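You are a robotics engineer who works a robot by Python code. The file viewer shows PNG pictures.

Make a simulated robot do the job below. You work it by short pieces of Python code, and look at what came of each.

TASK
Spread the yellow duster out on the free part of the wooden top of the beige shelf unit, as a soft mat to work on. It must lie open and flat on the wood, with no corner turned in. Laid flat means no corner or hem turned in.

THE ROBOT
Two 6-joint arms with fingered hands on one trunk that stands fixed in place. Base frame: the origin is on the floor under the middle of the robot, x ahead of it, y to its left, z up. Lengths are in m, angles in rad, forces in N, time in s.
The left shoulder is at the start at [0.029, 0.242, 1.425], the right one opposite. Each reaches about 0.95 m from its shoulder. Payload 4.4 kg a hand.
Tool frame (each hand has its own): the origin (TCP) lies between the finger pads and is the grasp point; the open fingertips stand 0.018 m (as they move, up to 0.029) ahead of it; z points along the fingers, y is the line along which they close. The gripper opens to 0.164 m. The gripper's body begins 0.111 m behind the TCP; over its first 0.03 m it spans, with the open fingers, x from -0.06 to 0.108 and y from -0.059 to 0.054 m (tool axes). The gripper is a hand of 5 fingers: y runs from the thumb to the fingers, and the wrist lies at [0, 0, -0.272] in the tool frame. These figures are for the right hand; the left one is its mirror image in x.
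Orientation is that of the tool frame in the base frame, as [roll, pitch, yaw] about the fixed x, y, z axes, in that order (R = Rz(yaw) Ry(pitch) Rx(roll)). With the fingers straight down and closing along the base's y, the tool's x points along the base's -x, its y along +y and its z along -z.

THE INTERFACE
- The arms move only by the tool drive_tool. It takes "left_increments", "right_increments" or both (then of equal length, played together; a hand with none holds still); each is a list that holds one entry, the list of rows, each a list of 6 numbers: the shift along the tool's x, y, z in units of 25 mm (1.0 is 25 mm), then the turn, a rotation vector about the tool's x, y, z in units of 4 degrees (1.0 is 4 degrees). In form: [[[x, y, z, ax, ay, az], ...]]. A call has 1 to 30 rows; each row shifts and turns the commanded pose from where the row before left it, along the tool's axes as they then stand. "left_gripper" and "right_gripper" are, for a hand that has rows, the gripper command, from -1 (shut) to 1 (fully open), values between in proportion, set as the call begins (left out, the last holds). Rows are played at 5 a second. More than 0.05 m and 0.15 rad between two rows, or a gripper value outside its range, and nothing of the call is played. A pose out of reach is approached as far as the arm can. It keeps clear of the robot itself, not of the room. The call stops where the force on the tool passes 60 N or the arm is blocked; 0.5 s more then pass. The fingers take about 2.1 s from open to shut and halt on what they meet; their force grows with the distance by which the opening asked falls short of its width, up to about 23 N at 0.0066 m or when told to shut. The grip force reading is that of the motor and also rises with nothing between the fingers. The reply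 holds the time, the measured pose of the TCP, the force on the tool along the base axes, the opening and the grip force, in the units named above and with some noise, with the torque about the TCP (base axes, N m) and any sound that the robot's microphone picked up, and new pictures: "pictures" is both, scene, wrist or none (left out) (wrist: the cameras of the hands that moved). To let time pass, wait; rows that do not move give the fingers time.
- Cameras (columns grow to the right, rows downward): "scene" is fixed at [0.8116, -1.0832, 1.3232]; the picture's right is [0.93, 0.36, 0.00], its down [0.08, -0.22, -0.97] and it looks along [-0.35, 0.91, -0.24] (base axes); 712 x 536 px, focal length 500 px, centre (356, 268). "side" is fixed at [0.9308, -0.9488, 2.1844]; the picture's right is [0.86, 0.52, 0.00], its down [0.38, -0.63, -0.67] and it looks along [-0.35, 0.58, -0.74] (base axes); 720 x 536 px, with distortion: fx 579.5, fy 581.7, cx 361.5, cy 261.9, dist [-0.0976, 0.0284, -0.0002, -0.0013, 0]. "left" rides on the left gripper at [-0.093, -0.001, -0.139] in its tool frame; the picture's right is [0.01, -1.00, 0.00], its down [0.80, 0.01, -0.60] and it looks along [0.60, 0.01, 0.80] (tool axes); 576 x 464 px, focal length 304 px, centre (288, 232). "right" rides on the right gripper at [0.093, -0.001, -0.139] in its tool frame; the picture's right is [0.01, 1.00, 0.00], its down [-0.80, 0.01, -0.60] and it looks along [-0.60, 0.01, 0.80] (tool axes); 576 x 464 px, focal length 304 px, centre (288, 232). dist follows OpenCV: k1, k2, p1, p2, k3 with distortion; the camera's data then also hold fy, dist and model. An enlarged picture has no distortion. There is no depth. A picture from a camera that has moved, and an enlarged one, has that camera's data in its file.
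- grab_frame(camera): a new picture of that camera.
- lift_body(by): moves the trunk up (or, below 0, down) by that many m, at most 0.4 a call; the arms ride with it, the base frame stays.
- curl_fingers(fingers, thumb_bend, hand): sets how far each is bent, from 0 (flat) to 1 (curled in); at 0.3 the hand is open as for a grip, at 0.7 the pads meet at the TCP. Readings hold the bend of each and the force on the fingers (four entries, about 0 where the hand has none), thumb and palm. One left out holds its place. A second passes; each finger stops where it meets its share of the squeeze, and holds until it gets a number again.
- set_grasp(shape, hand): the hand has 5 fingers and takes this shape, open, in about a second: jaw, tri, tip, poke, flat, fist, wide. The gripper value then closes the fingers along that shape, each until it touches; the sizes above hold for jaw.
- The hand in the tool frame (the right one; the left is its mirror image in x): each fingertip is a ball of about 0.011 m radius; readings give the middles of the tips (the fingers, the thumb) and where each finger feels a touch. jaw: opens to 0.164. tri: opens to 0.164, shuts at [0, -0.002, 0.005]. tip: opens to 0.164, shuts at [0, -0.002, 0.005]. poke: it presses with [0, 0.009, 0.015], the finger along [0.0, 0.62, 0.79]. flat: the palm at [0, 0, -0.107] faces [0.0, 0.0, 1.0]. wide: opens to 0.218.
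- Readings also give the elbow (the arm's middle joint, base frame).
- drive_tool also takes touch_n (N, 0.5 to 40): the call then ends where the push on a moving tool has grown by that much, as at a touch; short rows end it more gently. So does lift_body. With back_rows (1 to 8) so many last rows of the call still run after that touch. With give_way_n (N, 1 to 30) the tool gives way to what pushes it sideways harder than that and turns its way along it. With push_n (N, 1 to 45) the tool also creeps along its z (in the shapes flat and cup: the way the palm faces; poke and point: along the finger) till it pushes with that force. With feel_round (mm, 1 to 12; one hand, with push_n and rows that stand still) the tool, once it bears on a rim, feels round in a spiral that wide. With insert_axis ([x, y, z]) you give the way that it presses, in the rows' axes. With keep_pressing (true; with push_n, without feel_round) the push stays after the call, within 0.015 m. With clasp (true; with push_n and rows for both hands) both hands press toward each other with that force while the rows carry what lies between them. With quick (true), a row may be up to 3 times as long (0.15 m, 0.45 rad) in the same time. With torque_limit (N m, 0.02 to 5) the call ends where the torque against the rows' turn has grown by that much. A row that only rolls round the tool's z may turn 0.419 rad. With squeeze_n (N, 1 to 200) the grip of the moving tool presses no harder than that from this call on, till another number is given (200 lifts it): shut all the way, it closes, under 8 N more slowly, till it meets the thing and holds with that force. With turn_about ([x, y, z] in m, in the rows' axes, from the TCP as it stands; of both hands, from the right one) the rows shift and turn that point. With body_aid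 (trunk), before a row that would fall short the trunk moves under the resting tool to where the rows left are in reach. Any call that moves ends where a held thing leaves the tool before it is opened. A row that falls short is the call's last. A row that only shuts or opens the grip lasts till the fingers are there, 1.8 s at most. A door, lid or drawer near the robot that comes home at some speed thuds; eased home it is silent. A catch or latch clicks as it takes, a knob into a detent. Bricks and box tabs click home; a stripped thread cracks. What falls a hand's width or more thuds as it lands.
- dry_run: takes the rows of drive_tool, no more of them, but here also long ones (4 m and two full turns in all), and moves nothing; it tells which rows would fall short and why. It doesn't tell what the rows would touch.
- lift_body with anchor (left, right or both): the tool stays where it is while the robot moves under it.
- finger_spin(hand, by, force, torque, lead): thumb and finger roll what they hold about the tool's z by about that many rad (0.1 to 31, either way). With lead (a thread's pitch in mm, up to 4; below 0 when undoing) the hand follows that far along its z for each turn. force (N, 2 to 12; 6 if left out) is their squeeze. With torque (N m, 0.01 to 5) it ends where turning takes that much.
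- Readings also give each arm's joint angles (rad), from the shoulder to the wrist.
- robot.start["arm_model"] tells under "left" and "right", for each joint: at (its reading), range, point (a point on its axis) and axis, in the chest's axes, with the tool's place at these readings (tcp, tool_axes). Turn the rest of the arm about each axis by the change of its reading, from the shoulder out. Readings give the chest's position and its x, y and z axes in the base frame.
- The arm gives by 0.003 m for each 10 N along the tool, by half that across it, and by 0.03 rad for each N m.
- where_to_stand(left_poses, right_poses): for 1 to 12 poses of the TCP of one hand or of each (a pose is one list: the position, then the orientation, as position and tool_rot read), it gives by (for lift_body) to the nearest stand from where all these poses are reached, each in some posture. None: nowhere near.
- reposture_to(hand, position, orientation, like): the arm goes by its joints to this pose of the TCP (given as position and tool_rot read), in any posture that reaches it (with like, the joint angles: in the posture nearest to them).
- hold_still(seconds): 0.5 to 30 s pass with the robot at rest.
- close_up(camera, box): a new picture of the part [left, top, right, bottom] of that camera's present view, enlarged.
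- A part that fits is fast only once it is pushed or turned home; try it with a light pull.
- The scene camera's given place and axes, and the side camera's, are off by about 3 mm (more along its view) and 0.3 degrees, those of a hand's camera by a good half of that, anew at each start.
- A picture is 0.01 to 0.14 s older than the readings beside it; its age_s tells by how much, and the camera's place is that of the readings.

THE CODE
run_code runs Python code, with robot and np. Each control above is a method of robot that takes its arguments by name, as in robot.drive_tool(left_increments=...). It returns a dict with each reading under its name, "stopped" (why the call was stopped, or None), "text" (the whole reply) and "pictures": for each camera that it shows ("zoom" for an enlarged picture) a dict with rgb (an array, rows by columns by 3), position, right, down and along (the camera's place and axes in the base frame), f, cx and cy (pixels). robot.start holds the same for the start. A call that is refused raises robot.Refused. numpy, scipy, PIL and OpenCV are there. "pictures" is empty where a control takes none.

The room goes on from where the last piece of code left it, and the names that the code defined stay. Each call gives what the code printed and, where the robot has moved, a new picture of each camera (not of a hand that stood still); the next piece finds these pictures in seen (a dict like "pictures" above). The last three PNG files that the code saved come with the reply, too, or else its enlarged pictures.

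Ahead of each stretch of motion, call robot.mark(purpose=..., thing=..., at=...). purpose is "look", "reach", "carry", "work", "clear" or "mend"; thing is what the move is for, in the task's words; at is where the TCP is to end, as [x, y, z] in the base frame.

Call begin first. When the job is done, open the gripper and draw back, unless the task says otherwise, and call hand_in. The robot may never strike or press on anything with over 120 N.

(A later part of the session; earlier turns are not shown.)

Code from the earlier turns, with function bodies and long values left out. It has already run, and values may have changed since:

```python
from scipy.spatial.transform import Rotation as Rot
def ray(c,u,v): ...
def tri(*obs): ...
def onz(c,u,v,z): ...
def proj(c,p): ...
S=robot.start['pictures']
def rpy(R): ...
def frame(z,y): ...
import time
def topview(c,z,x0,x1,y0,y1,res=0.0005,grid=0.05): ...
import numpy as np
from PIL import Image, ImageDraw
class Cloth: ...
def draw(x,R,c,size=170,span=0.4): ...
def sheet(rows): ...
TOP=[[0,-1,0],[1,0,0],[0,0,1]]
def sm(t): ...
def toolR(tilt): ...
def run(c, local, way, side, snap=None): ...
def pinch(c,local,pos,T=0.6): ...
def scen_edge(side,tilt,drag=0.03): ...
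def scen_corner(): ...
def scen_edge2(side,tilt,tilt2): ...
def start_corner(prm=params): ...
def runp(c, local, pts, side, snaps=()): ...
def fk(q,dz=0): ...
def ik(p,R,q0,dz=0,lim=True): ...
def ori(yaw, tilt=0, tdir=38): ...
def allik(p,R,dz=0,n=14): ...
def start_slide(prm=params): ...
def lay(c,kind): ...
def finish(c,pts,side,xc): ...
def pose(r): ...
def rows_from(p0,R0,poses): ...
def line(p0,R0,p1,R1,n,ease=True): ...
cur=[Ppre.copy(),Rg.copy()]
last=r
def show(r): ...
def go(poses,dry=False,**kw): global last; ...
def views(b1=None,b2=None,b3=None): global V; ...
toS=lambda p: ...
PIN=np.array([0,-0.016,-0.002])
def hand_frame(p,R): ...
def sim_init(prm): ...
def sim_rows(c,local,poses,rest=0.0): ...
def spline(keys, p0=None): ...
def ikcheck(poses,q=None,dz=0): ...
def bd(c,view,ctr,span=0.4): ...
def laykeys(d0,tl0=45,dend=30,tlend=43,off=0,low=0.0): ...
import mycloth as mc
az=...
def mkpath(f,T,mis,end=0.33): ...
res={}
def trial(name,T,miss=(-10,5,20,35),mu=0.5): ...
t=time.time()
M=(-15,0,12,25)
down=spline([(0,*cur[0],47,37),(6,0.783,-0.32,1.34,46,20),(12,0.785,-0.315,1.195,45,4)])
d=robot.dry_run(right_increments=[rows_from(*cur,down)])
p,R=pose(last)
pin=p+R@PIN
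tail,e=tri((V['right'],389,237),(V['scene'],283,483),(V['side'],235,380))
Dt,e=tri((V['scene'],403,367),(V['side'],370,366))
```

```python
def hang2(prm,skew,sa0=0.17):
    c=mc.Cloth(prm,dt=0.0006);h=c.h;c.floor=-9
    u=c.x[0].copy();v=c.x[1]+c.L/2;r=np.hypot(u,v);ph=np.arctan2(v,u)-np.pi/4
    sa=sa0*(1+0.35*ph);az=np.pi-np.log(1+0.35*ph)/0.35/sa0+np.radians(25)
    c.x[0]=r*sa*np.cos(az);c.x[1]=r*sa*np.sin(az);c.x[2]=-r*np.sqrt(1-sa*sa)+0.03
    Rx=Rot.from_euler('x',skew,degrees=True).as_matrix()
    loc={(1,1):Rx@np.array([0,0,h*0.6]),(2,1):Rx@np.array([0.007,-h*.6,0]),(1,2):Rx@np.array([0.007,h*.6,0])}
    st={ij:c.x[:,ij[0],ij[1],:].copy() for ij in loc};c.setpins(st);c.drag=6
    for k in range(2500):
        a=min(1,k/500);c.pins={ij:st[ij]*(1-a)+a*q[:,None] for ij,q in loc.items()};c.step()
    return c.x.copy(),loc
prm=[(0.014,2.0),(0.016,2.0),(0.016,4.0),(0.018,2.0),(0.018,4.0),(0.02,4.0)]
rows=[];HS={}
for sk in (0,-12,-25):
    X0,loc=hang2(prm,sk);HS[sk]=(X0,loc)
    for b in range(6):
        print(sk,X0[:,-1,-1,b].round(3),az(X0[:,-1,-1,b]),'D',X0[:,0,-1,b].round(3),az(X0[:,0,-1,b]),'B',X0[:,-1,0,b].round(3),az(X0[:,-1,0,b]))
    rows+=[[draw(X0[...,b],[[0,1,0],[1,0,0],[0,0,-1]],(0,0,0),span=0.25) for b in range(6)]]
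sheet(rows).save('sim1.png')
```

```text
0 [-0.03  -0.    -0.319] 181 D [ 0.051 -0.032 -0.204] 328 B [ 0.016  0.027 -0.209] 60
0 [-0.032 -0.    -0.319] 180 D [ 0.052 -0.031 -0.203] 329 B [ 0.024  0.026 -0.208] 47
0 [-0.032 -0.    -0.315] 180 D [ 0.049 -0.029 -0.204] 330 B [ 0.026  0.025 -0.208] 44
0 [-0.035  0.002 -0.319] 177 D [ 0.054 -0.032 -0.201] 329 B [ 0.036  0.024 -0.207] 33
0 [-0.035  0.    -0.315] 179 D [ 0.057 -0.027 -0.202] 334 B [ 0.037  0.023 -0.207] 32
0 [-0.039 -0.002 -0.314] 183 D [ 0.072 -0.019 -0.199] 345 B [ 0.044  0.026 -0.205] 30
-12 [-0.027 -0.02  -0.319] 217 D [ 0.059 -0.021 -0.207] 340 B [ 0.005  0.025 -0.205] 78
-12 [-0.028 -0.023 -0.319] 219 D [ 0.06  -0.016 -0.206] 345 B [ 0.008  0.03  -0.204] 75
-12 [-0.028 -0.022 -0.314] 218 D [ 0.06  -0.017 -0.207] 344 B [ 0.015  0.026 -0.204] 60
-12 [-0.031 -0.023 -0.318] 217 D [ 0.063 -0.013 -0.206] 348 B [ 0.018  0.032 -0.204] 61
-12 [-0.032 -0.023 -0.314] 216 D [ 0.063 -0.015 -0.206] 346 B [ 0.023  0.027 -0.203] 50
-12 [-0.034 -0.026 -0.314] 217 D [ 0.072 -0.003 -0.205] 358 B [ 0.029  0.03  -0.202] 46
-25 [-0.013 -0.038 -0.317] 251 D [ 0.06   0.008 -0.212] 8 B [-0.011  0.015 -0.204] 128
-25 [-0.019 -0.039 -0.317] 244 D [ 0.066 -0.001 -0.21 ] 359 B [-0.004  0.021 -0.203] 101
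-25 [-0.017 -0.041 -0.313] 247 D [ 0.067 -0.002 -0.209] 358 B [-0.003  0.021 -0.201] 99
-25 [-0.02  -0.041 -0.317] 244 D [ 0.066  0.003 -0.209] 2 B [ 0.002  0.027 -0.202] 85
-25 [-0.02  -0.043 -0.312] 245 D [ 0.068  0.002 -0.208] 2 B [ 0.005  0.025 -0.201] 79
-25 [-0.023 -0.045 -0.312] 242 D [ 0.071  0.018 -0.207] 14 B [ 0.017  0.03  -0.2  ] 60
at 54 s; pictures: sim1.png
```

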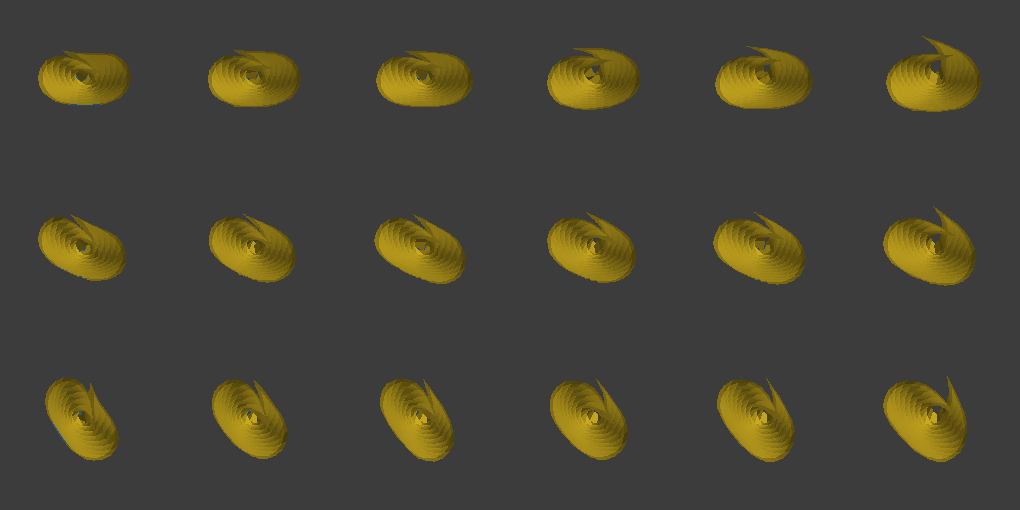

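```python
X0,loc=HS[-12]
def mkpath(f,T,mis,end=0.335,rend=25):
    P=np.array([(-0.02,-0.025)]+list(f)+[(end,0.30)]);L=np.r_[0,np.cumsum(np.hypot(*np.diff(P,axis=0).T))];L/=L[-1]
    tt=L*T;tt[1:]+=0.1;tt[-1]+=0.15;w=[0,0,0.1,0.5,0.85,1]
    return [(tt[i],P[i,0],P[i,1],mis*(1-w[i])+rend*w[i],0) for i in range(len(P))]
t=time.time();M=(-20,-7,6,20)
for T in (0.8,1.1,1.5): trial('lin',T,M,0.5)
for T in (0.8,1.2): trial('steep',T,M,0.5)
trial('shallow',1.1,M,0.5)
print(time.time()-t)
```

```text
lin 0.8 0.5 mean 0.78
[[0.45 0.98 0.55 0.62 0.71 0.79]
 [0.74 0.52 0.71 0.68 0.99 1.  ]
 [0.58 1.   0.79 0.99 0.9  0.7 ]
 [0.99 0.63 0.5  0.93 0.96 0.97]]
lin 1.1 0.5 mean 0.7
[[0.43 0.66 0.6  0.71 0.48 0.5 ]
 [0.55 0.71 0.55 1.   0.86 0.69]
 [0.73 1.   0.94 0.83 0.4  0.6 ]
 [0.72 0.71 0.78 0.94 0.7  0.82]]
lin 1.5 0.5 mean 0.83
[[0.84 0.66 0.38 0.98 0.81 0.67]
 [0.8  0.57 0.94 1.   0.79 0.79]
 [0.84 0.77 0.91 0.88 1.   1.  ]
 [0.78 1.   0.79 0.83 0.87 0.97]]
steep 0.8 0.5 mean 0.62
[[0.58 0.37 0.31 0.5  0.62 0.63]
 [0.32 0.75 0.55 0.92 0.76 0.52]
 [0.79 0.92 0.35 0.83 1.   0.47]
 [0.75 0.5  0.54 0.68 0.65 0.56]]
steep 1.2 0.5 mean 0.56
[[0.69 0.29 0.42 0.44 0.46 0.66]
 [0.5  0.52 0.5  1.   0.43 0.48]
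 [0.44 0.66 0.86 0.59 0.52 0.59]
 [0.51 1.   0.38 0.77 0.41 0.36]]
shallow 1.1 0.5 mean 0.69
[[0.75 0.5  0.78 0.89 0.44 0.45]
 [0.79 0.63 0.6  0.48 0.79 0.82]
 [0.76 0.89 0.69 0.81 0.51 0.92]
 [0.41 0.79 0.47 0.82 0.56 1.  ]]
75.09526491165161
at 54 s; pictures: none, as the robot has not moved
```

```python
t=time.time();M2=(0,12,24,36)
for T in (1.5,1.9,2.5): trial('lin',T,M2,0.5)
trial('shallow',1.8,M2,0.5)
X=res['lin',1.5,M,0.5];X2=res['lin',1.9,M2,0.5]
sheet([[draw(X[...,6*i+b],TOP,(-0.2,0,0)) for b in range(6)] for i in (1,2,3)]+[[draw(X2[...,6*i+b],TOP,(-0.2,0,0)) for b in range(6)] for i in (0,1,2)]).save('sim1.png')
print(time.time()-t)
```

```text
lin 1.5 0.5 mean 0.79
[[0.97 0.81 0.87 0.81 0.95 0.88]
 [0.85 0.83 0.96 1.   0.88 0.57]
 [0.82 0.8  0.63 0.97 0.84 0.74]
 [0.6  0.62 0.54 0.67 0.4  1.  ]]
lin 1.9 0.5 mean 0.75
[[0.7  0.77 0.77 1.   0.61 1.  ]
 [0.84 0.93 1.   0.96 0.81 0.43]
 [0.77 0.83 0.74 0.8  0.52 0.48]
 [0.82 0.71 0.77 0.41 0.45 0.86]]
lin 2.5 0.5 mean 0.73
[[0.96 1.   0.77 1.   0.78 1.  ]
 [0.83 0.95 0.5  0.82 0.58 0.49]
 [0.57 0.75 0.68 0.93 0.76 0.54]
 [0.69 0.39 0.39 0.78 0.56 0.89]]
shallow 1.8 0.5 mean 0.71
[[0.8  0.81 1.   0.8  0.86 1.  ]
 [0.68 0.61 0.55 0.76 0.67 0.65]
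 [0.37 0.82 0.83 0.8  0.89 0.91]
 [0.57 0.41 0.55 0.5  0.54 0.74]]
73.67875027656555
at 54 s; pictures: sim1.png
```

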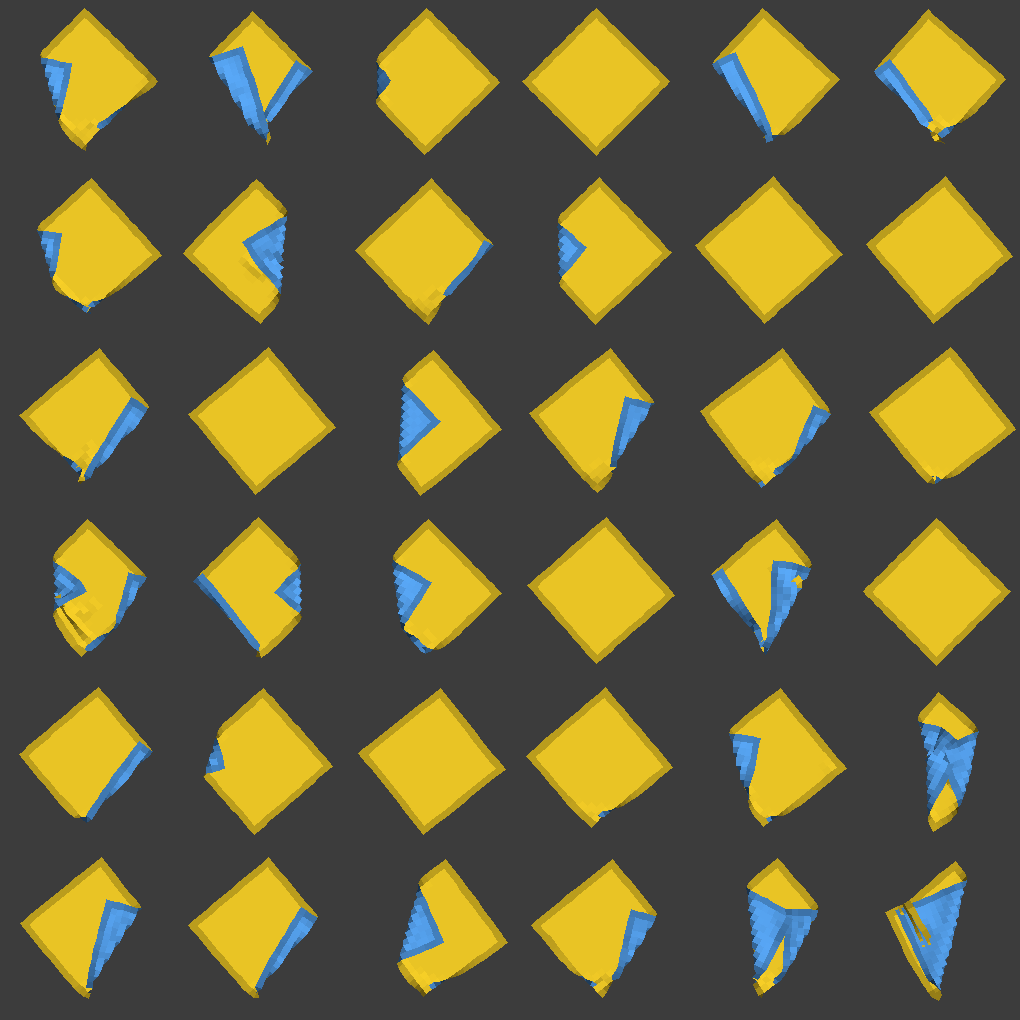

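```python
th_=np.radians(207);uL=np.array([np.cos(th_),np.sin(th_),0]);PL=cur[0].copy()
tab=[(0.018,0.022,4,45),(0.06,0.065,4,45),(0.11,0.115,5,45),(0.16,0.165,8,44),(0.21,0.213,13,43),(0.26,0.253,18,42),(0.308,0.28,23,41),(0.345,0.292,26,40),(0.36,0.296,27,40)]
layp=[(PL+uL*s-[0,0,dz],ori(d+180,tl,d)) for s,dz,d,tl in tab]
ikcheck(layp)
d=robot.dry_run(right_increments=[rows_from(*cur,layp)]);print(d['text'])
if 'every row is in reach' in d['text']:
    robot.mark(purpose='carry',thing='yellow duster',at=layp[-1][0].tolist())
    r=go(layp,quick=True)
    time.sleep(1.5)
    views(None,[230,330,560,536],[250,340,520,536])
```

```text
max err 0.0 min [-0.17  0.47  0.    1.43 -2.7   0.82 -0.78] max [ 0.72  0.85  0.    1.67 -1.8   1.35  0.09] max step 0.22
every row is in reach
right fingertips at the last pose, as now bent (base frame): [[0.485, -0.517, 0.913], [0.472, -0.491, 0.912], [0.459, -0.466, 0.912], [0.446, -0.44, 0.913], [0.485, -0.469, 0.911]]
t 56.7 stopped None p [0.4652, -0.4757, 0.9004] rot [-2.445, -0.002, -1.1] F [-0.4, 0.6, -0.6] meanF None open 0.0328 grip 0.0 bend [0.79, 0.67] ff [0.0, 0.0, 0.1, 0.0, 0.0, 0.1]
  tips [[0.0434, -0.0097, -0.0093], [0.014, -0.0087, -0.0094], [-0.0129, -0.0097, -0.0093], [-0.0431, -0.0092, -0.0102], [-0.0004, -0.024, 0.0062]] q [-0.185, 0.855, 0.0, 1.557, -1.815, 0.813, -0.763]
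   ["right joints allow a turn about the tool's z of: [3.665, -2.094]"]
at 57 s; pictures: scene, right, side, h2.png, h3.png
```

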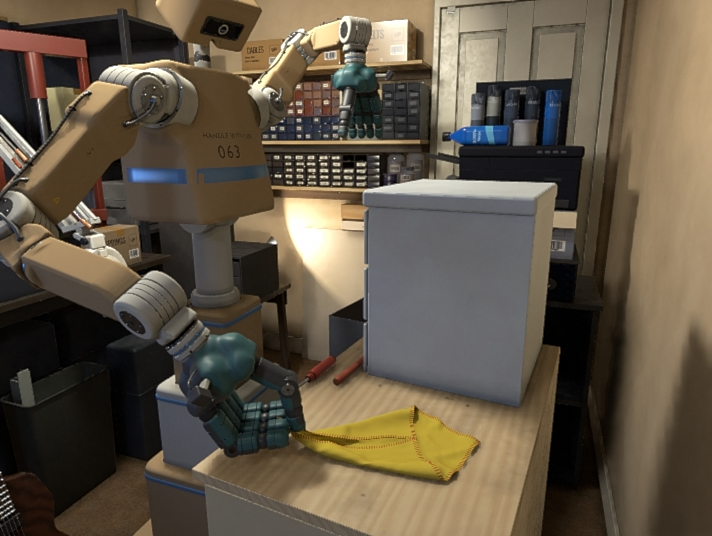

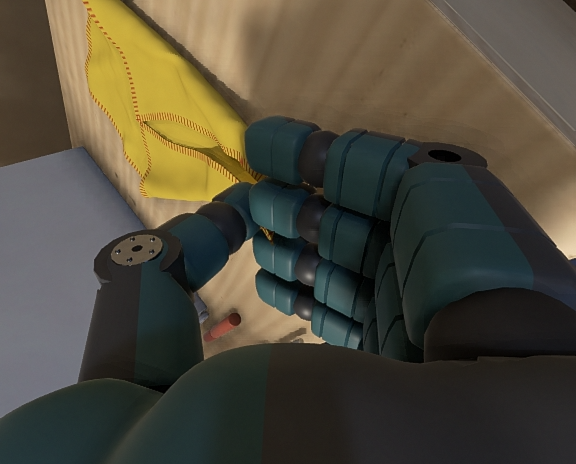

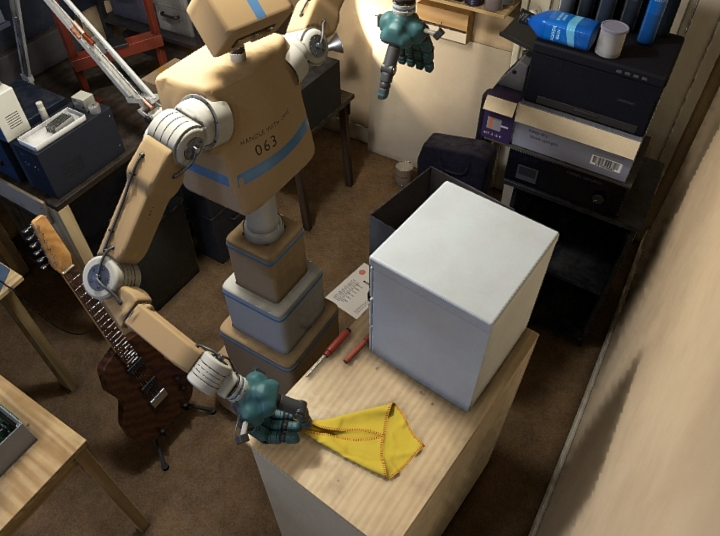

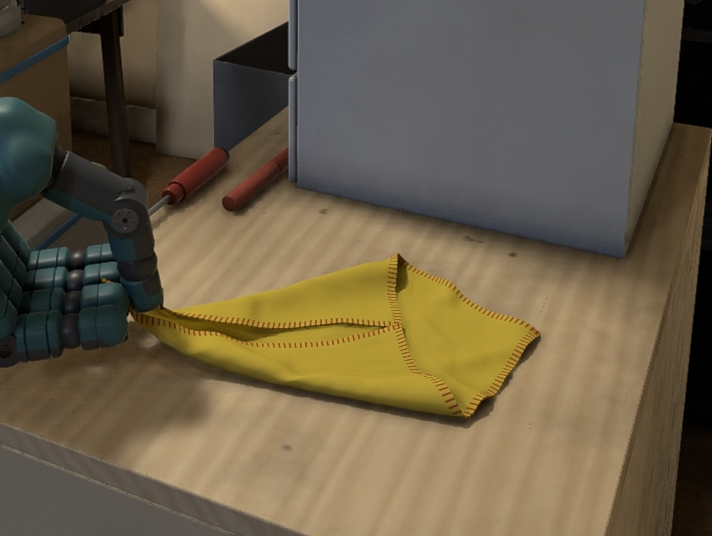

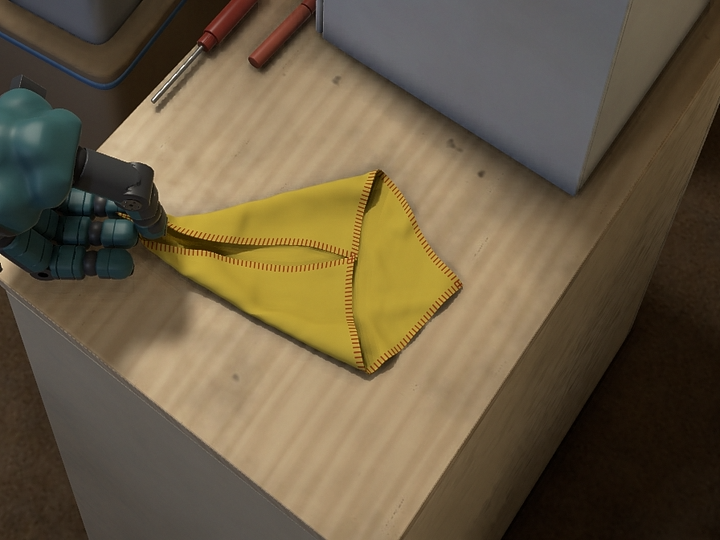

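```python
views([60,0,280,210],[285,385,495,495],[295,385,435,490])
topview(V['side'],0.872,0.42,0.80,-0.60,-0.22,res=0.0005).save('t.png')
Image.fromarray(V['right']['rgb']).save('h1.png');Image.fromarray(V['scene']['rgb']).save('h2.png');Image.fromarray(V['side']['rgb']).save('h3.png')
```

```text
at 57 s; pictures: h1.png, h2.png, h3.png
```

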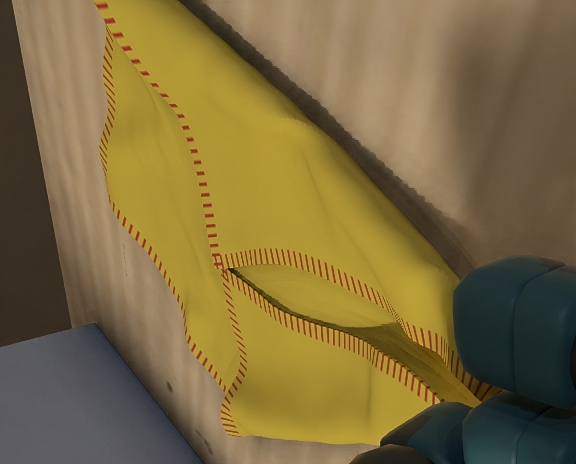

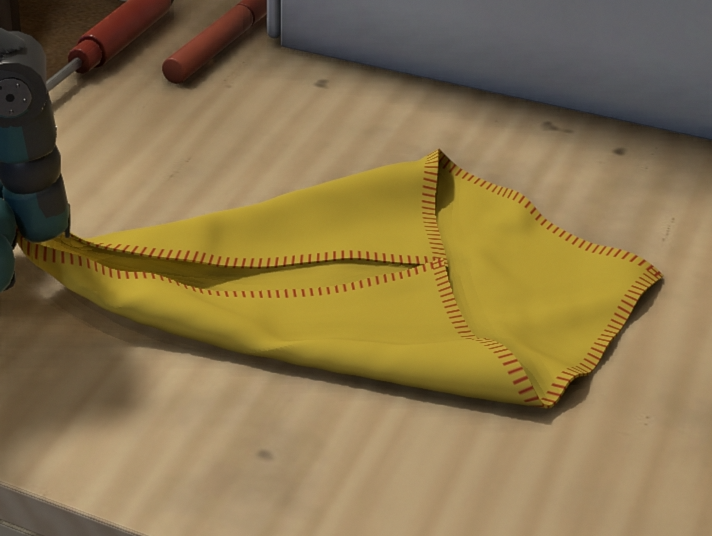

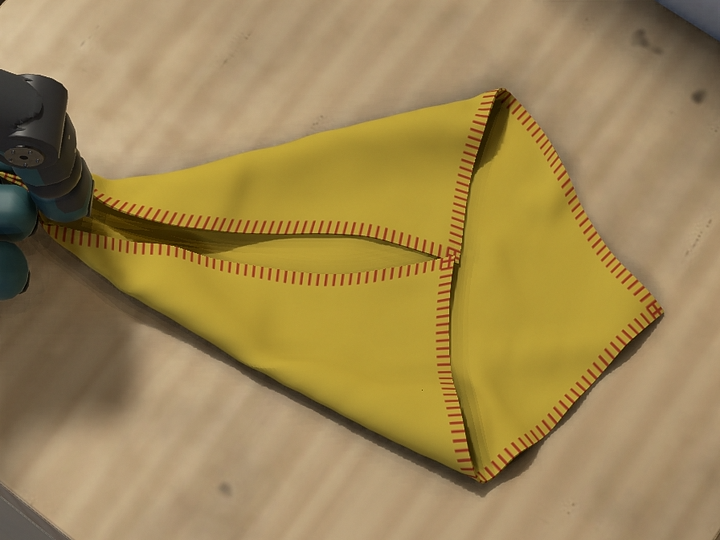

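View /workdir/runs/start0/t.png

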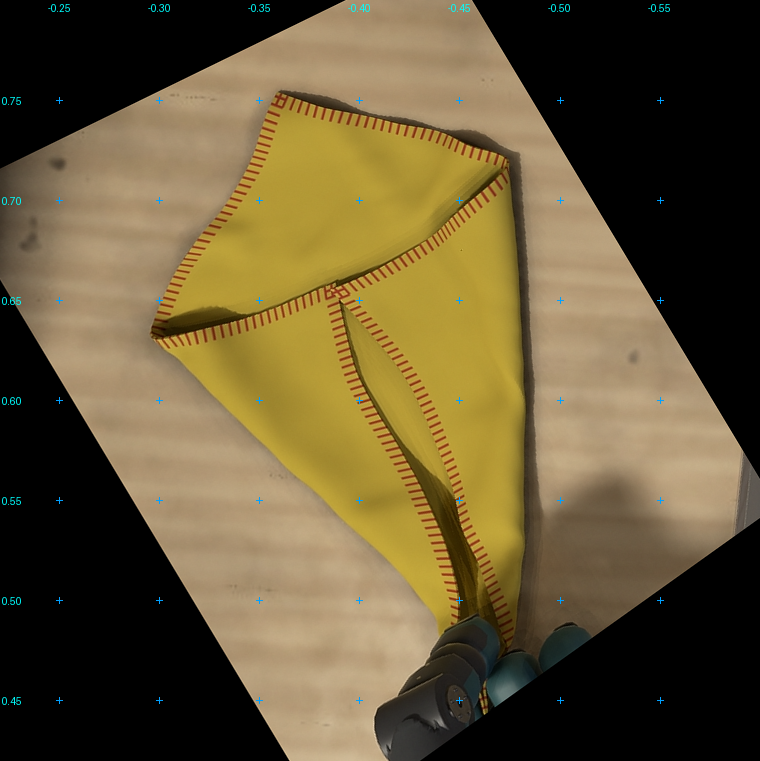

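```python
robot.mark(purpose='clear',thing='yellow duster',at=cur[0].tolist())
r=robot.curl_fingers(thumb_bend=0.55,hand='right');last=r;show(r)
views([150,100,350,261],[240,370,400,490],[255,385,395,490])
```

```text
t 58.0 stopped None p [0.4654, -0.4755, 0.9004] rot [-2.445, -0.001, -1.1] F [-0.5, 0.2, -0.1] meanF [0.19, 0.03, 0.1] open 0.0413 grip 0.1 bend [0.8, 0.55] ff [0.1, 0.1, 0.1, 0.0, 0.0, 0.0]
  tips [[0.0427, -0.0097, -0.0108], [0.0135, -0.01, -0.0116], [-0.0141, -0.0098, -0.0114], [-0.0432, -0.0094, -0.011], [-0.0001, -0.0437, 0.0028]] q [-0.185, 0.855, 0.0, 1.557, -1.815, 0.815, -0.763]
at 58 s; pictures: scene, right, side, h1.png, h2.png, h3.png
```

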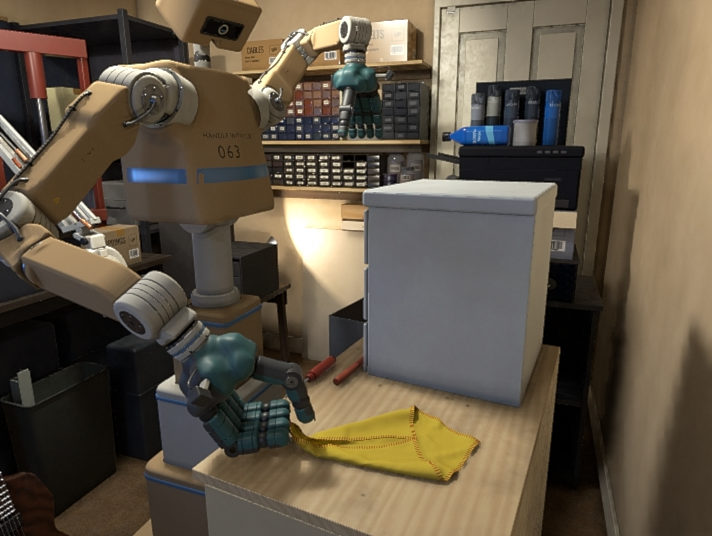

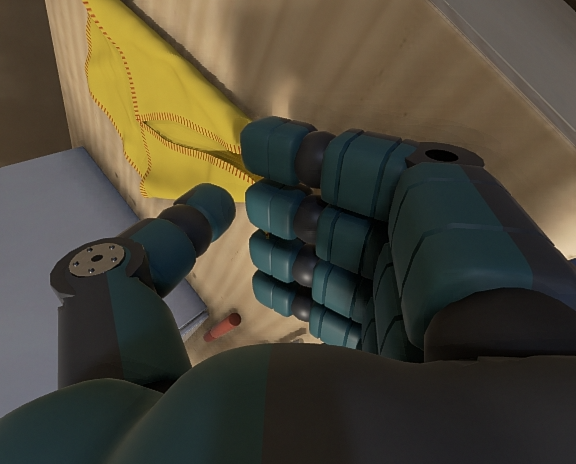

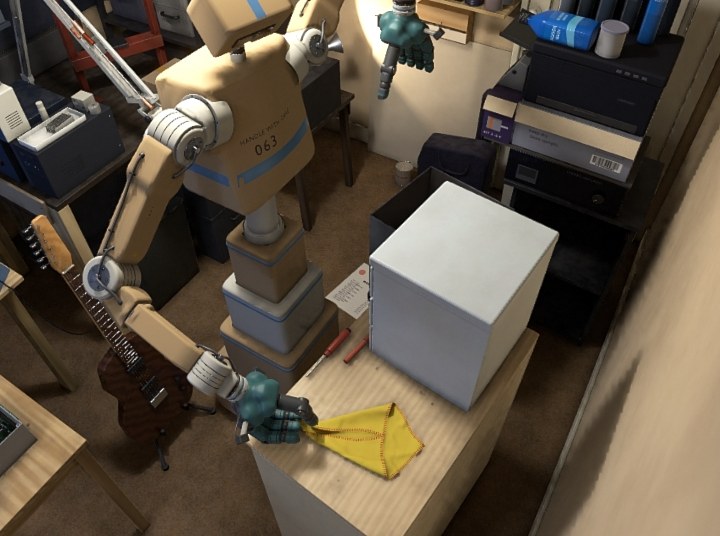

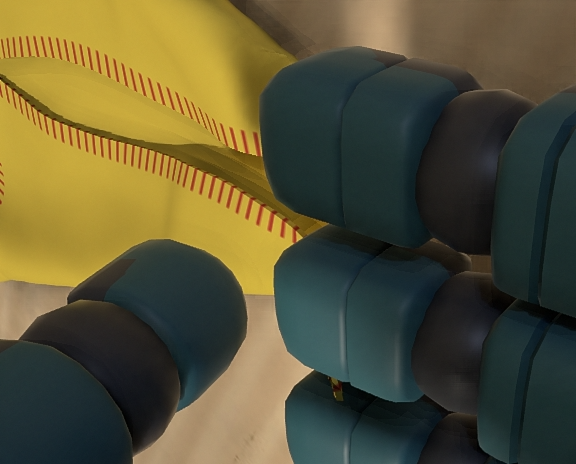

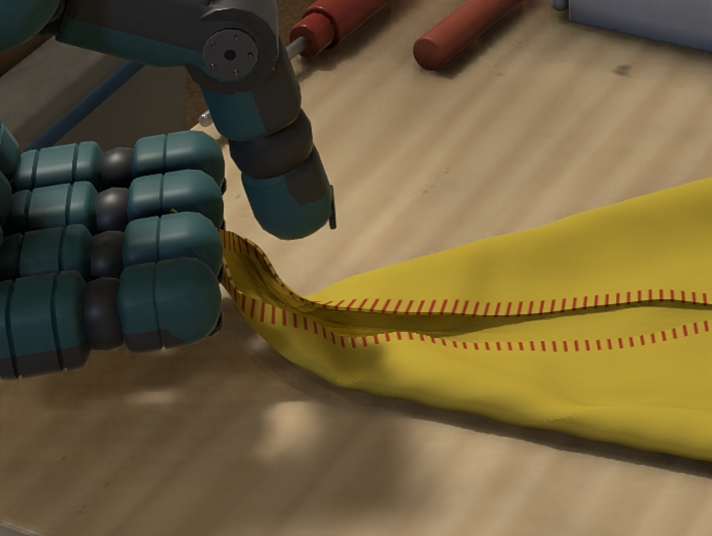

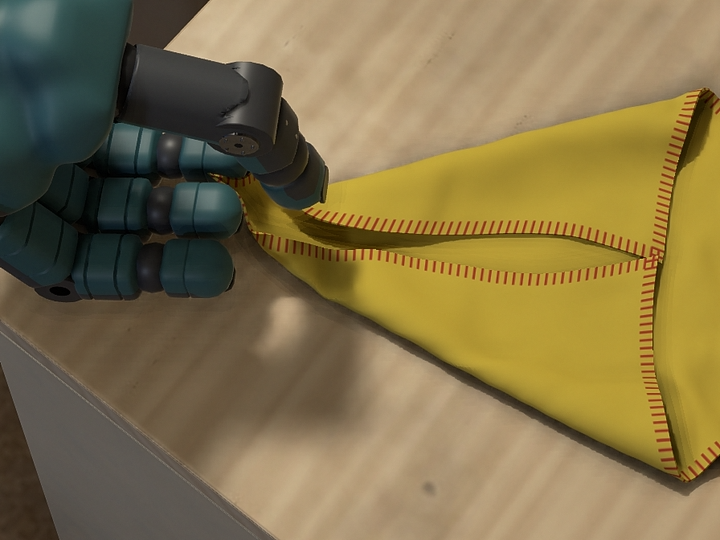

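```python
Pq=cur[0].copy()
back=[(Pq+uL*s+[0,0,z],ori(207,tl,27)) for s,z,tl in [(0.008,-0.002,40),(0.022,-0.004,39),(0.036,-0.002,37),(0.044,0.008,35),(0.046,0.022,33)]]
robot.mark(purpose='clear',thing='yellow duster',at=back[-1][0].tolist())
r=go(back)
views(None,[220,350,500,536],[255,365,455,515])
```

```text
t 59.5 stopped None p [0.4243, -0.4969, 0.9226] rot [-2.57, -0.003, -1.098] F [0.3, 0.3, 0.3] meanF None open 0.0414 grip 0.1 bend [0.8, 0.55] ff [0.0, 0.0, 0.0, 0.1, 0.0, 0.1]
  tips [[0.0427, -0.0097, -0.0108], [0.0135, -0.01, -0.0116], [-0.0141, -0.0098, -0.0114], [-0.0432, -0.0094, -0.011], [-0.0002, -0.0446, 0.0033]] q [-0.264, 1.002, 0.0, 1.67, -1.827, 0.873, -0.614]
   ["right joints allow a turn about the tool's z of: [3.491, -2.269]"]
at 59 s; pictures: scene, right, side, h2.png, h3.png
```

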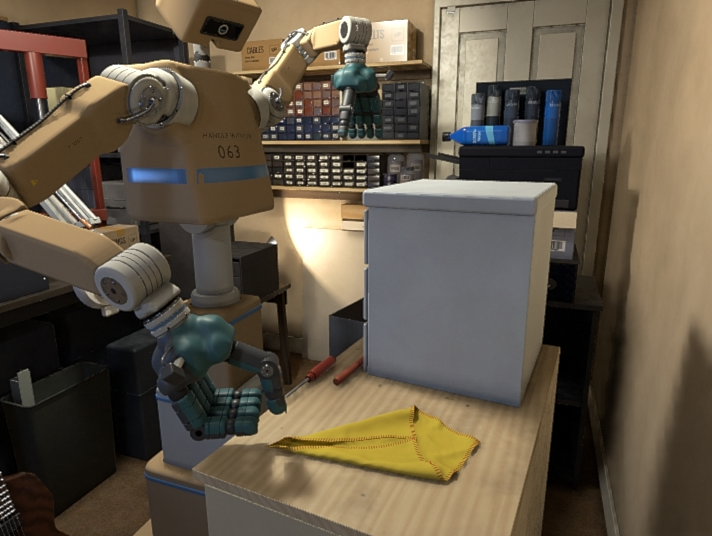

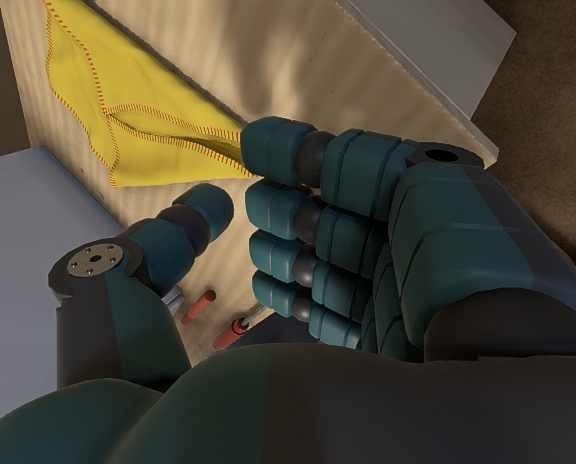

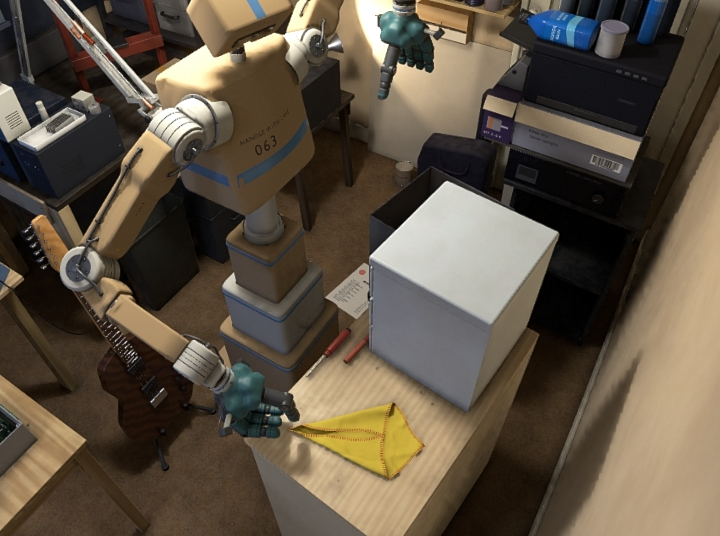

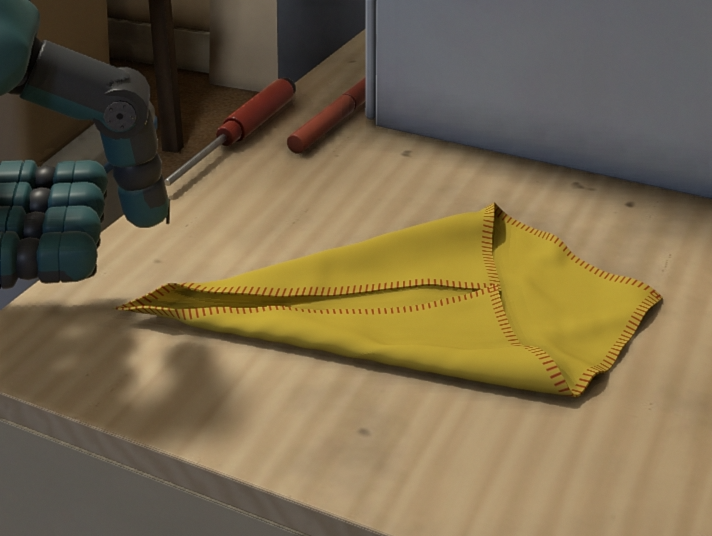

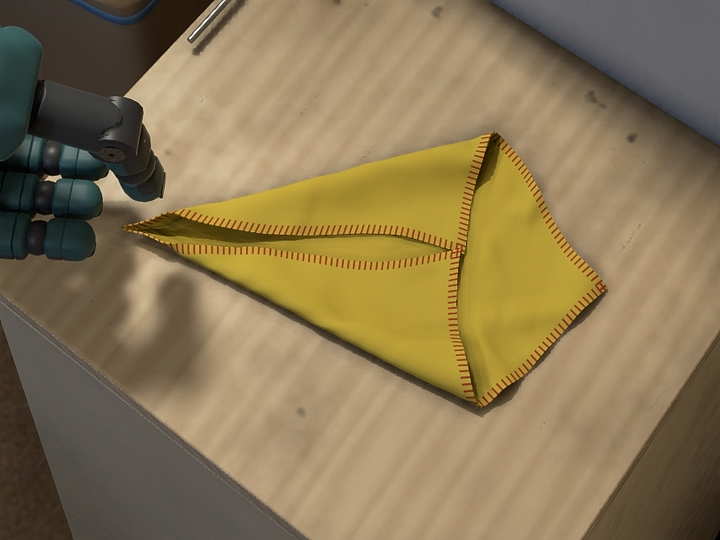

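```python
TH=np.array([0,-0.025,0.005])
def tp(xy,z,tl,d):
    R=ori(d+180,tl,d);return np.array([xy[0],xy[1],z])-R@TH,R
q=np.array(last['right_joint angles'])
for xy in [(0.636,-0.38),(0.54,-0.28),(0.651,-0.412),(0.651,-0.56)]:
    for tl,d in [(20,20),(20,0),(25,-10),(30,-15)]:
        out=[]
        for dz in (0,-0.12):
            s,e=ik(*tp(xy,0.885,tl,d),q,dz);out+=[s.round(2),round(e,3)]
        print(xy,tl,d,*out)
print('D corner',tri((V['scene'],500,287),(V['side'],465,254)),'A',tri((V['scene'],116,308),(V['side'],122,229)),'C',tri((V['scene'],663,298),(V['side'],608,287)))
print('foldD',tri((V['scene'],495,203),(V['side'],493,131)),'foldB',tri((V['scene'],577,396),(V['side'],480,406)))
print('D hem mid',tri((V['scene'],425,285),(V['side'],400,234)))
```

```text
(0.636, -0.38) 20 20 [ 0.42  0.47  0.    1.17 -2.55  1.29 -0.42] 0.0 [ 0.46  0.59  0.    1.44 -2.46  1.56 -0.27] 0.0
(0.636, -0.38) 20 0 [ 0.39  0.4   0.    1.27 -2.75  1.31 -0.  ] 0.0 [ 0.44  0.51  0.    1.52 -2.65  1.6   0.11] 0.0
(0.636, -0.38) 25 -10 [ 0.33  0.35  0.    1.35 -2.86  1.25  0.2 ] 0.004 [ 0.39  0.45  0.    1.61 -2.79  1.56  0.29] 0.0
(0.636, -0.38) 30 -15 [ 0.28  0.36  0.    1.38 -2.86  1.16  0.28] 0.022 [ 0.34  0.43  0.    1.67 -2.86  1.49  0.37] 0.007
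(0.54, -0.28) 20 20 [ 0.15  0.27  0.    1.67 -2.77  1.47 -0.27] 0.0 [ 0.24  0.39  0.    1.91 -2.64  1.76 -0.11] 0.0
(0.54, -0.28) 20 0 [ 0.14  0.23  0.    1.7  -2.86  1.48  0.06] 0.021 [ 0.24  0.27  0.    1.95 -2.86  1.82  0.17] 0.005
(0.54, -0.28) 25 -10 [ 0.08  0.24  0.    1.73 -2.86  1.39  0.21] 0.045 [ 0.19  0.29  0.    2.   -2.86  1.74  0.33] 0.03
(0.54, -0.28) 30 -15 [ 0.03  0.24  0.    1.76 -2.86  1.28  0.27] 0.063 [ 0.14  0.31  0.    2.03 -2.86  1.66  0.4 ] 0.048
(0.651, -0.412) 20 20 [ 0.48  0.51  0.    1.03 -2.49  1.25 -0.5 ] 0.0 [ 0.5   0.63  0.    1.31 -2.41  1.51 -0.34] 0.0
(0.651, -0.412) 20 0 [ 0.44  0.45  0.    1.15 -2.69  1.26 -0.05] 0.0 [ 0.48  0.56  0.    1.42 -2.6   1.55  0.06] 0.0
(0.651, -0.412) 25 -10 [ 0.38  0.4   0.    1.25 -2.82  1.2   0.17] 0.0 [ 0.42  0.52  0.    1.51 -2.73  1.5   0.26] 0.0
(0.651, -0.412) 30 -15 [ 0.33  0.39  0.    1.3  -2.86  1.12  0.27] 0.01 [ 0.37  0.47  0.    1.58 -2.83  1.44  0.36] 0.0
(0.651, -0.56) 20 20 [ 0.83  0.69  0.    0.18 -2.23  1.01 -1.06] 0.002 [ 0.62  0.82  0.    0.85 -2.22  1.37 -0.69] 0.0
(0.651, -0.56) 20 0 [ 0.58  0.66  0.    0.69 -2.41  1.08 -0.39] 0.0 [ 0.54  0.79  0.    1.06 -2.36  1.37 -0.2 ] 0.0
(0.651, -0.56) 25 -10 [ 0.47  0.64  0.    0.89 -2.5   1.02 -0.1 ] 0.0 [ 0.45  0.78  0.    1.21 -2.44  1.3   0.06] 0.0
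(0.651, -0.56) 30 -15 [ 0.39  0.61  0.    1.   -2.58  0.95  0.06] 0.0 [ 0.38  0.76  0.    1.31 -2.51  1.23  0.2 ] 0.0
D corner (array([ 0.6547, -0.3874,  0.8723]), [0.0046, 0.0046]) A (array([ 0.4445, -0.4963,  0.8761]), [0.0039, 0.0039]) C (array([ 0.7497, -0.3551,  0.867 ]), [0.0037, 0.0037])
foldD (array([ 0.6282, -0.2991,  0.8793]), [0.004, 0.004]) foldB (array([ 0.7169, -0.4729,  0.871 ]), [0.0022, 0.0022])
D hem mid (array([ 0.6084, -0.3966,  0.8689]), [0.0044, 0.0044])
at 59 s; pictures: none, as the robot has not moved
```

```python
cD=np.array([0.634,-0.378]);Ph,Rh=tp(cD,0.872+0.0135+0.016,20,20)
robot.mark(purpose='mend',thing='yellow duster, left corner turned in',at=Ph.tolist())
r=robot.curl_fingers(fingers=0.95,thumb_bend=0.64,hand='right');last=r;show(r)
path=spline([(0,*cur[0],33,27),(4,0.51,-0.45,0.945,26,24),(9,*Ph,20,20)])
r=go(path)
p,R=pose(r);print('tips',[(p+R@np.array(t)).round(4) for t in r['right_fingertips']])
views([150,60,410,270],[320,360,500,495],[300,385,440,490])
```

```text
t 60.7 stopped None p [0.4244, -0.4969, 0.9224] rot [-2.57, -0.001, -1.098] F [-0.9, 0.2, 0.3] meanF [-0.08, -0.19, 0.09] open 0.0382 grip 0.1 bend [0.88, 0.62] ff [0.0, 0.0, 0.1, 0.0, 0.0, 0.0]
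  tips [[0.0428, -0.023, -0.0266], [0.0144, -0.024, -0.0264], [-0.0142, -0.024, -0.0251], [-0.0433, -0.024, -0.026], [-0.0004, -0.0327, 0.0045]] q [-0.264, 1.0, 0.0, 1.669, -1.826, 0.874, -0.618]
t 63.7 stopped None p [0.6086, -0.3874, 0.8983] rot [-2.795, 0.001, -1.214] F [0.1, 1.5, 0.7] meanF None open 0.0503 grip 0.2 bend [0.95, 0.63] ff [0.0, 0.0, 0.0, 0.1, 0.0, 0.0]
  tips [[0.0429, -0.0282, -0.0448], [0.0141, -0.0277, -0.0451], [-0.0144, -0.028, -0.0453], [-0.0428, -0.028, -0.0454], [0.0004, -0.0287, 0.0044]] q [0.394, 0.492, 0.0, 1.265, -2.529, 1.351, -0.391]
   ["right joints allow a turn about the tool's z of: [3.316, -2.618]"]
tips [array([ 0.6342, -0.4237,  0.95  ]), array([ 0.6236, -0.3969,  0.9501]), array([ 0.6138, -0.3701,  0.9504]), array([ 0.6039, -0.3435,  0.9506]), array([ 0.6354, -0.3778,  0.9039])]
at 64 s; pictures: scene, right, side, h1.png, h2.png, h3.png
```

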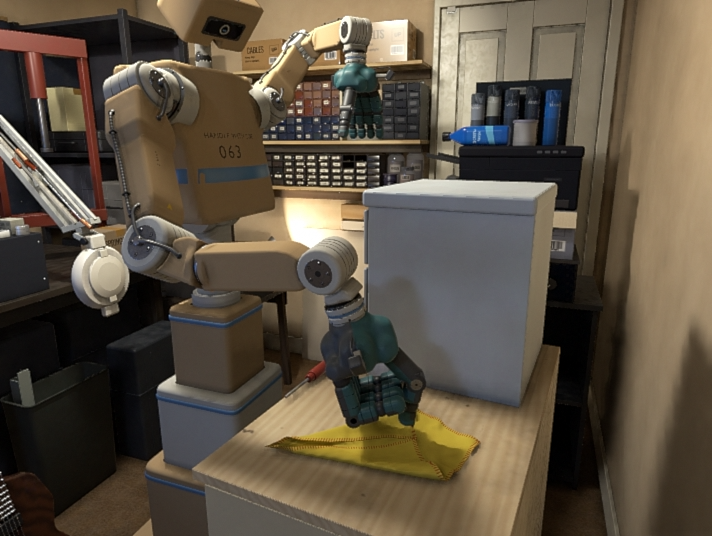

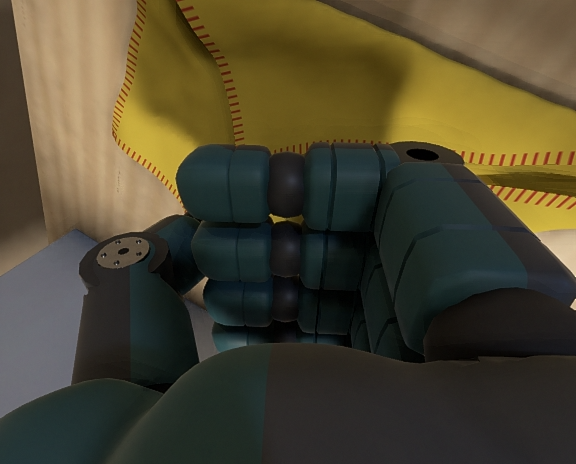

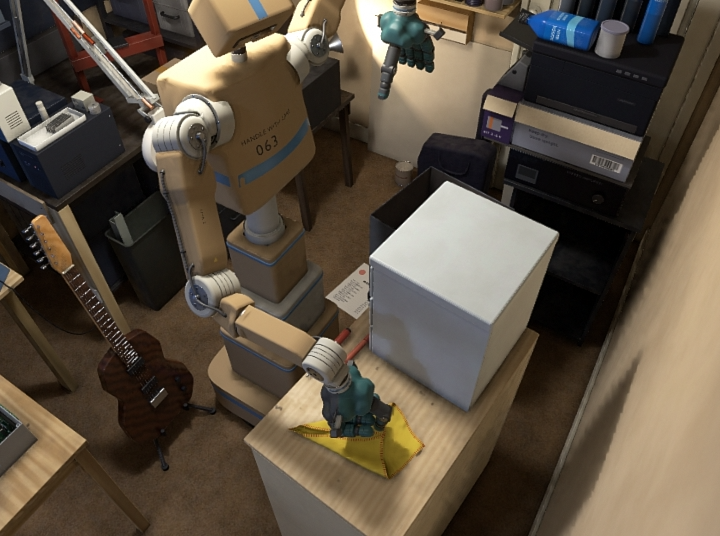

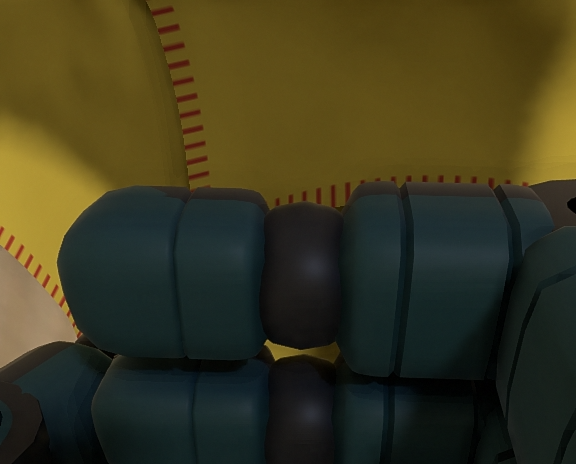

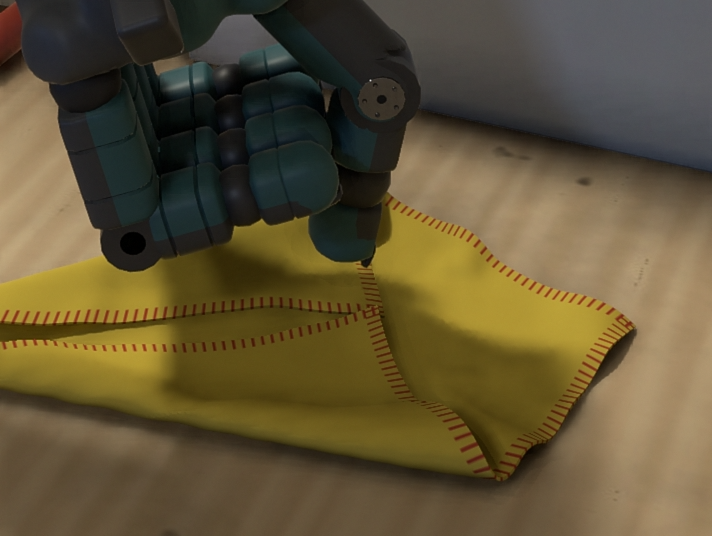

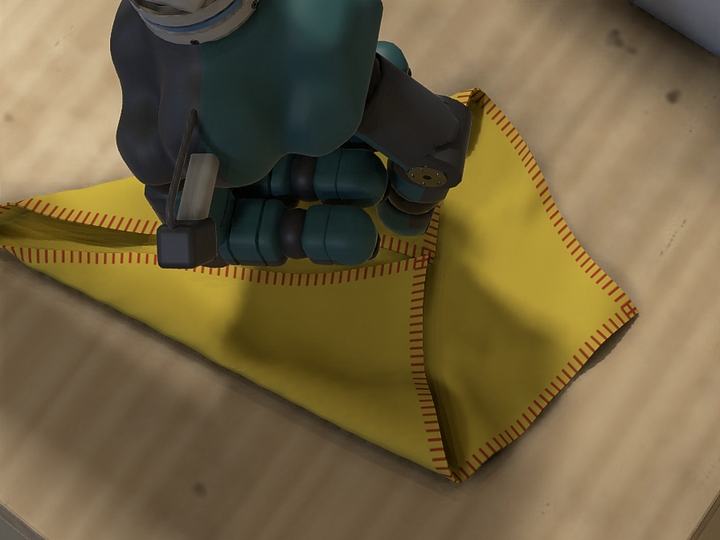

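```python
th=p+R@np.array(r['right_fingertips'][4])
print(proj(V['scene'],th),proj(V['side'],th))
o,d=ray(V['scene'],133,243);tt=(0.055-R[:,0]@(o-p))/(R[:,0]@d);pip=o+d*tt;print('PIP',pip,R.T@(pip-p))
for n,(u,v) in dict(corner=(383,311),hemA=(280,303),hemT=(378,270)).items():print(n,onz(V['scene'],u,v,0.872))
for n,(u,v) in dict(corner=(434,261),hemT=(440,210)).items():print(n,onz(V['side'],u,v,0.872))
print('B hem',onz(V['right'],188,185,0.871),onz(V['right'],280,198,0.871),onz(V['right'],400,178,0.871))
```

```text
[355.0323 221.2672] [402.2648 193.1148]
PIP [ 0.5709 -0.4602  0.9262] [ 0.055   0.0477 -0.0469]
corner [ 0.6503 -0.3872  0.872 ]
hemA [ 0.6099 -0.3964  0.872 ]
hemT [ 0.641  -0.3585  0.872 ]
corner [ 0.6587 -0.3862  0.872 ]
hemT [ 0.6483 -0.3619  0.872 ]
B hem [ 0.6587 -0.397   0.871 ] [ 0.6336 -0.4066  0.871 ] [ 0.6077 -0.4264  0.871 ]
at 64 s; pictures: none, as the robot has not moved
```

```python
TH=np.array(r['right_fingertips'][4]);TH[0]=0
cD=np.array([0.637,-0.3745])
path=line(*cur,*tp(cD,0.891,16,20),3,False)+[tp(cD,0.891-0.001*k,16,20) for k in range(1,13)]
robot.mark(purpose='mend',thing='yellow duster, left corner turned in',at=tp(cD,0.884,16,20)[0].tolist())
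r=go(path,touch_n=1.5)
def thumb_at(r):
    p,R=pose(r);return p+R@np.array(r['right_fingertips'][4])
print(thumb_at(r),cur[0]+cur[1]@TH)
views(None,[320,360,500,495],[300,385,440,490])
```

```text
t 66.7 stopped stopped in row 12 (right hand): the force on the tool changed by as much as was asked; the commanded pose now lies on the row's line, as far along as the tool got p [0.61, -0.384, 0.8822] rot [-2.864, 0.003, -1.215] F [-0.1, 1.0, 1.4] meanF None open 0.0505 grip 0.1 bend [0.95, 0.63] ff [0.0, 0.0, 0.0, 0.1, 0.1, 0.0]
  tips [[0.0429, -0.0276, -0.0464], [0.0143, -0.0281, -0.0462], [-0.0135, -0.0277, -0.0461], [-0.0432, -0.0286, -0.0464], [0.0004, -0.0287, 0.0044]] q [0.452, 0.456, 0.0, 1.161, -2.588, 1.372, -0.408]
   ["right joints allow a turn about the tool's z of: [3.316, -2.443]", "stopped in row 12 (right hand): the force on the tool changed by as much as was asked; the commanded pose now lies on the row's line, as far along as the tool got"]
[ 0.6371 -0.3744  0.8858] [ 0.637  -0.374   0.8858]
at 67 s; pictures: scene, right, side, h2.png, h3.png
```

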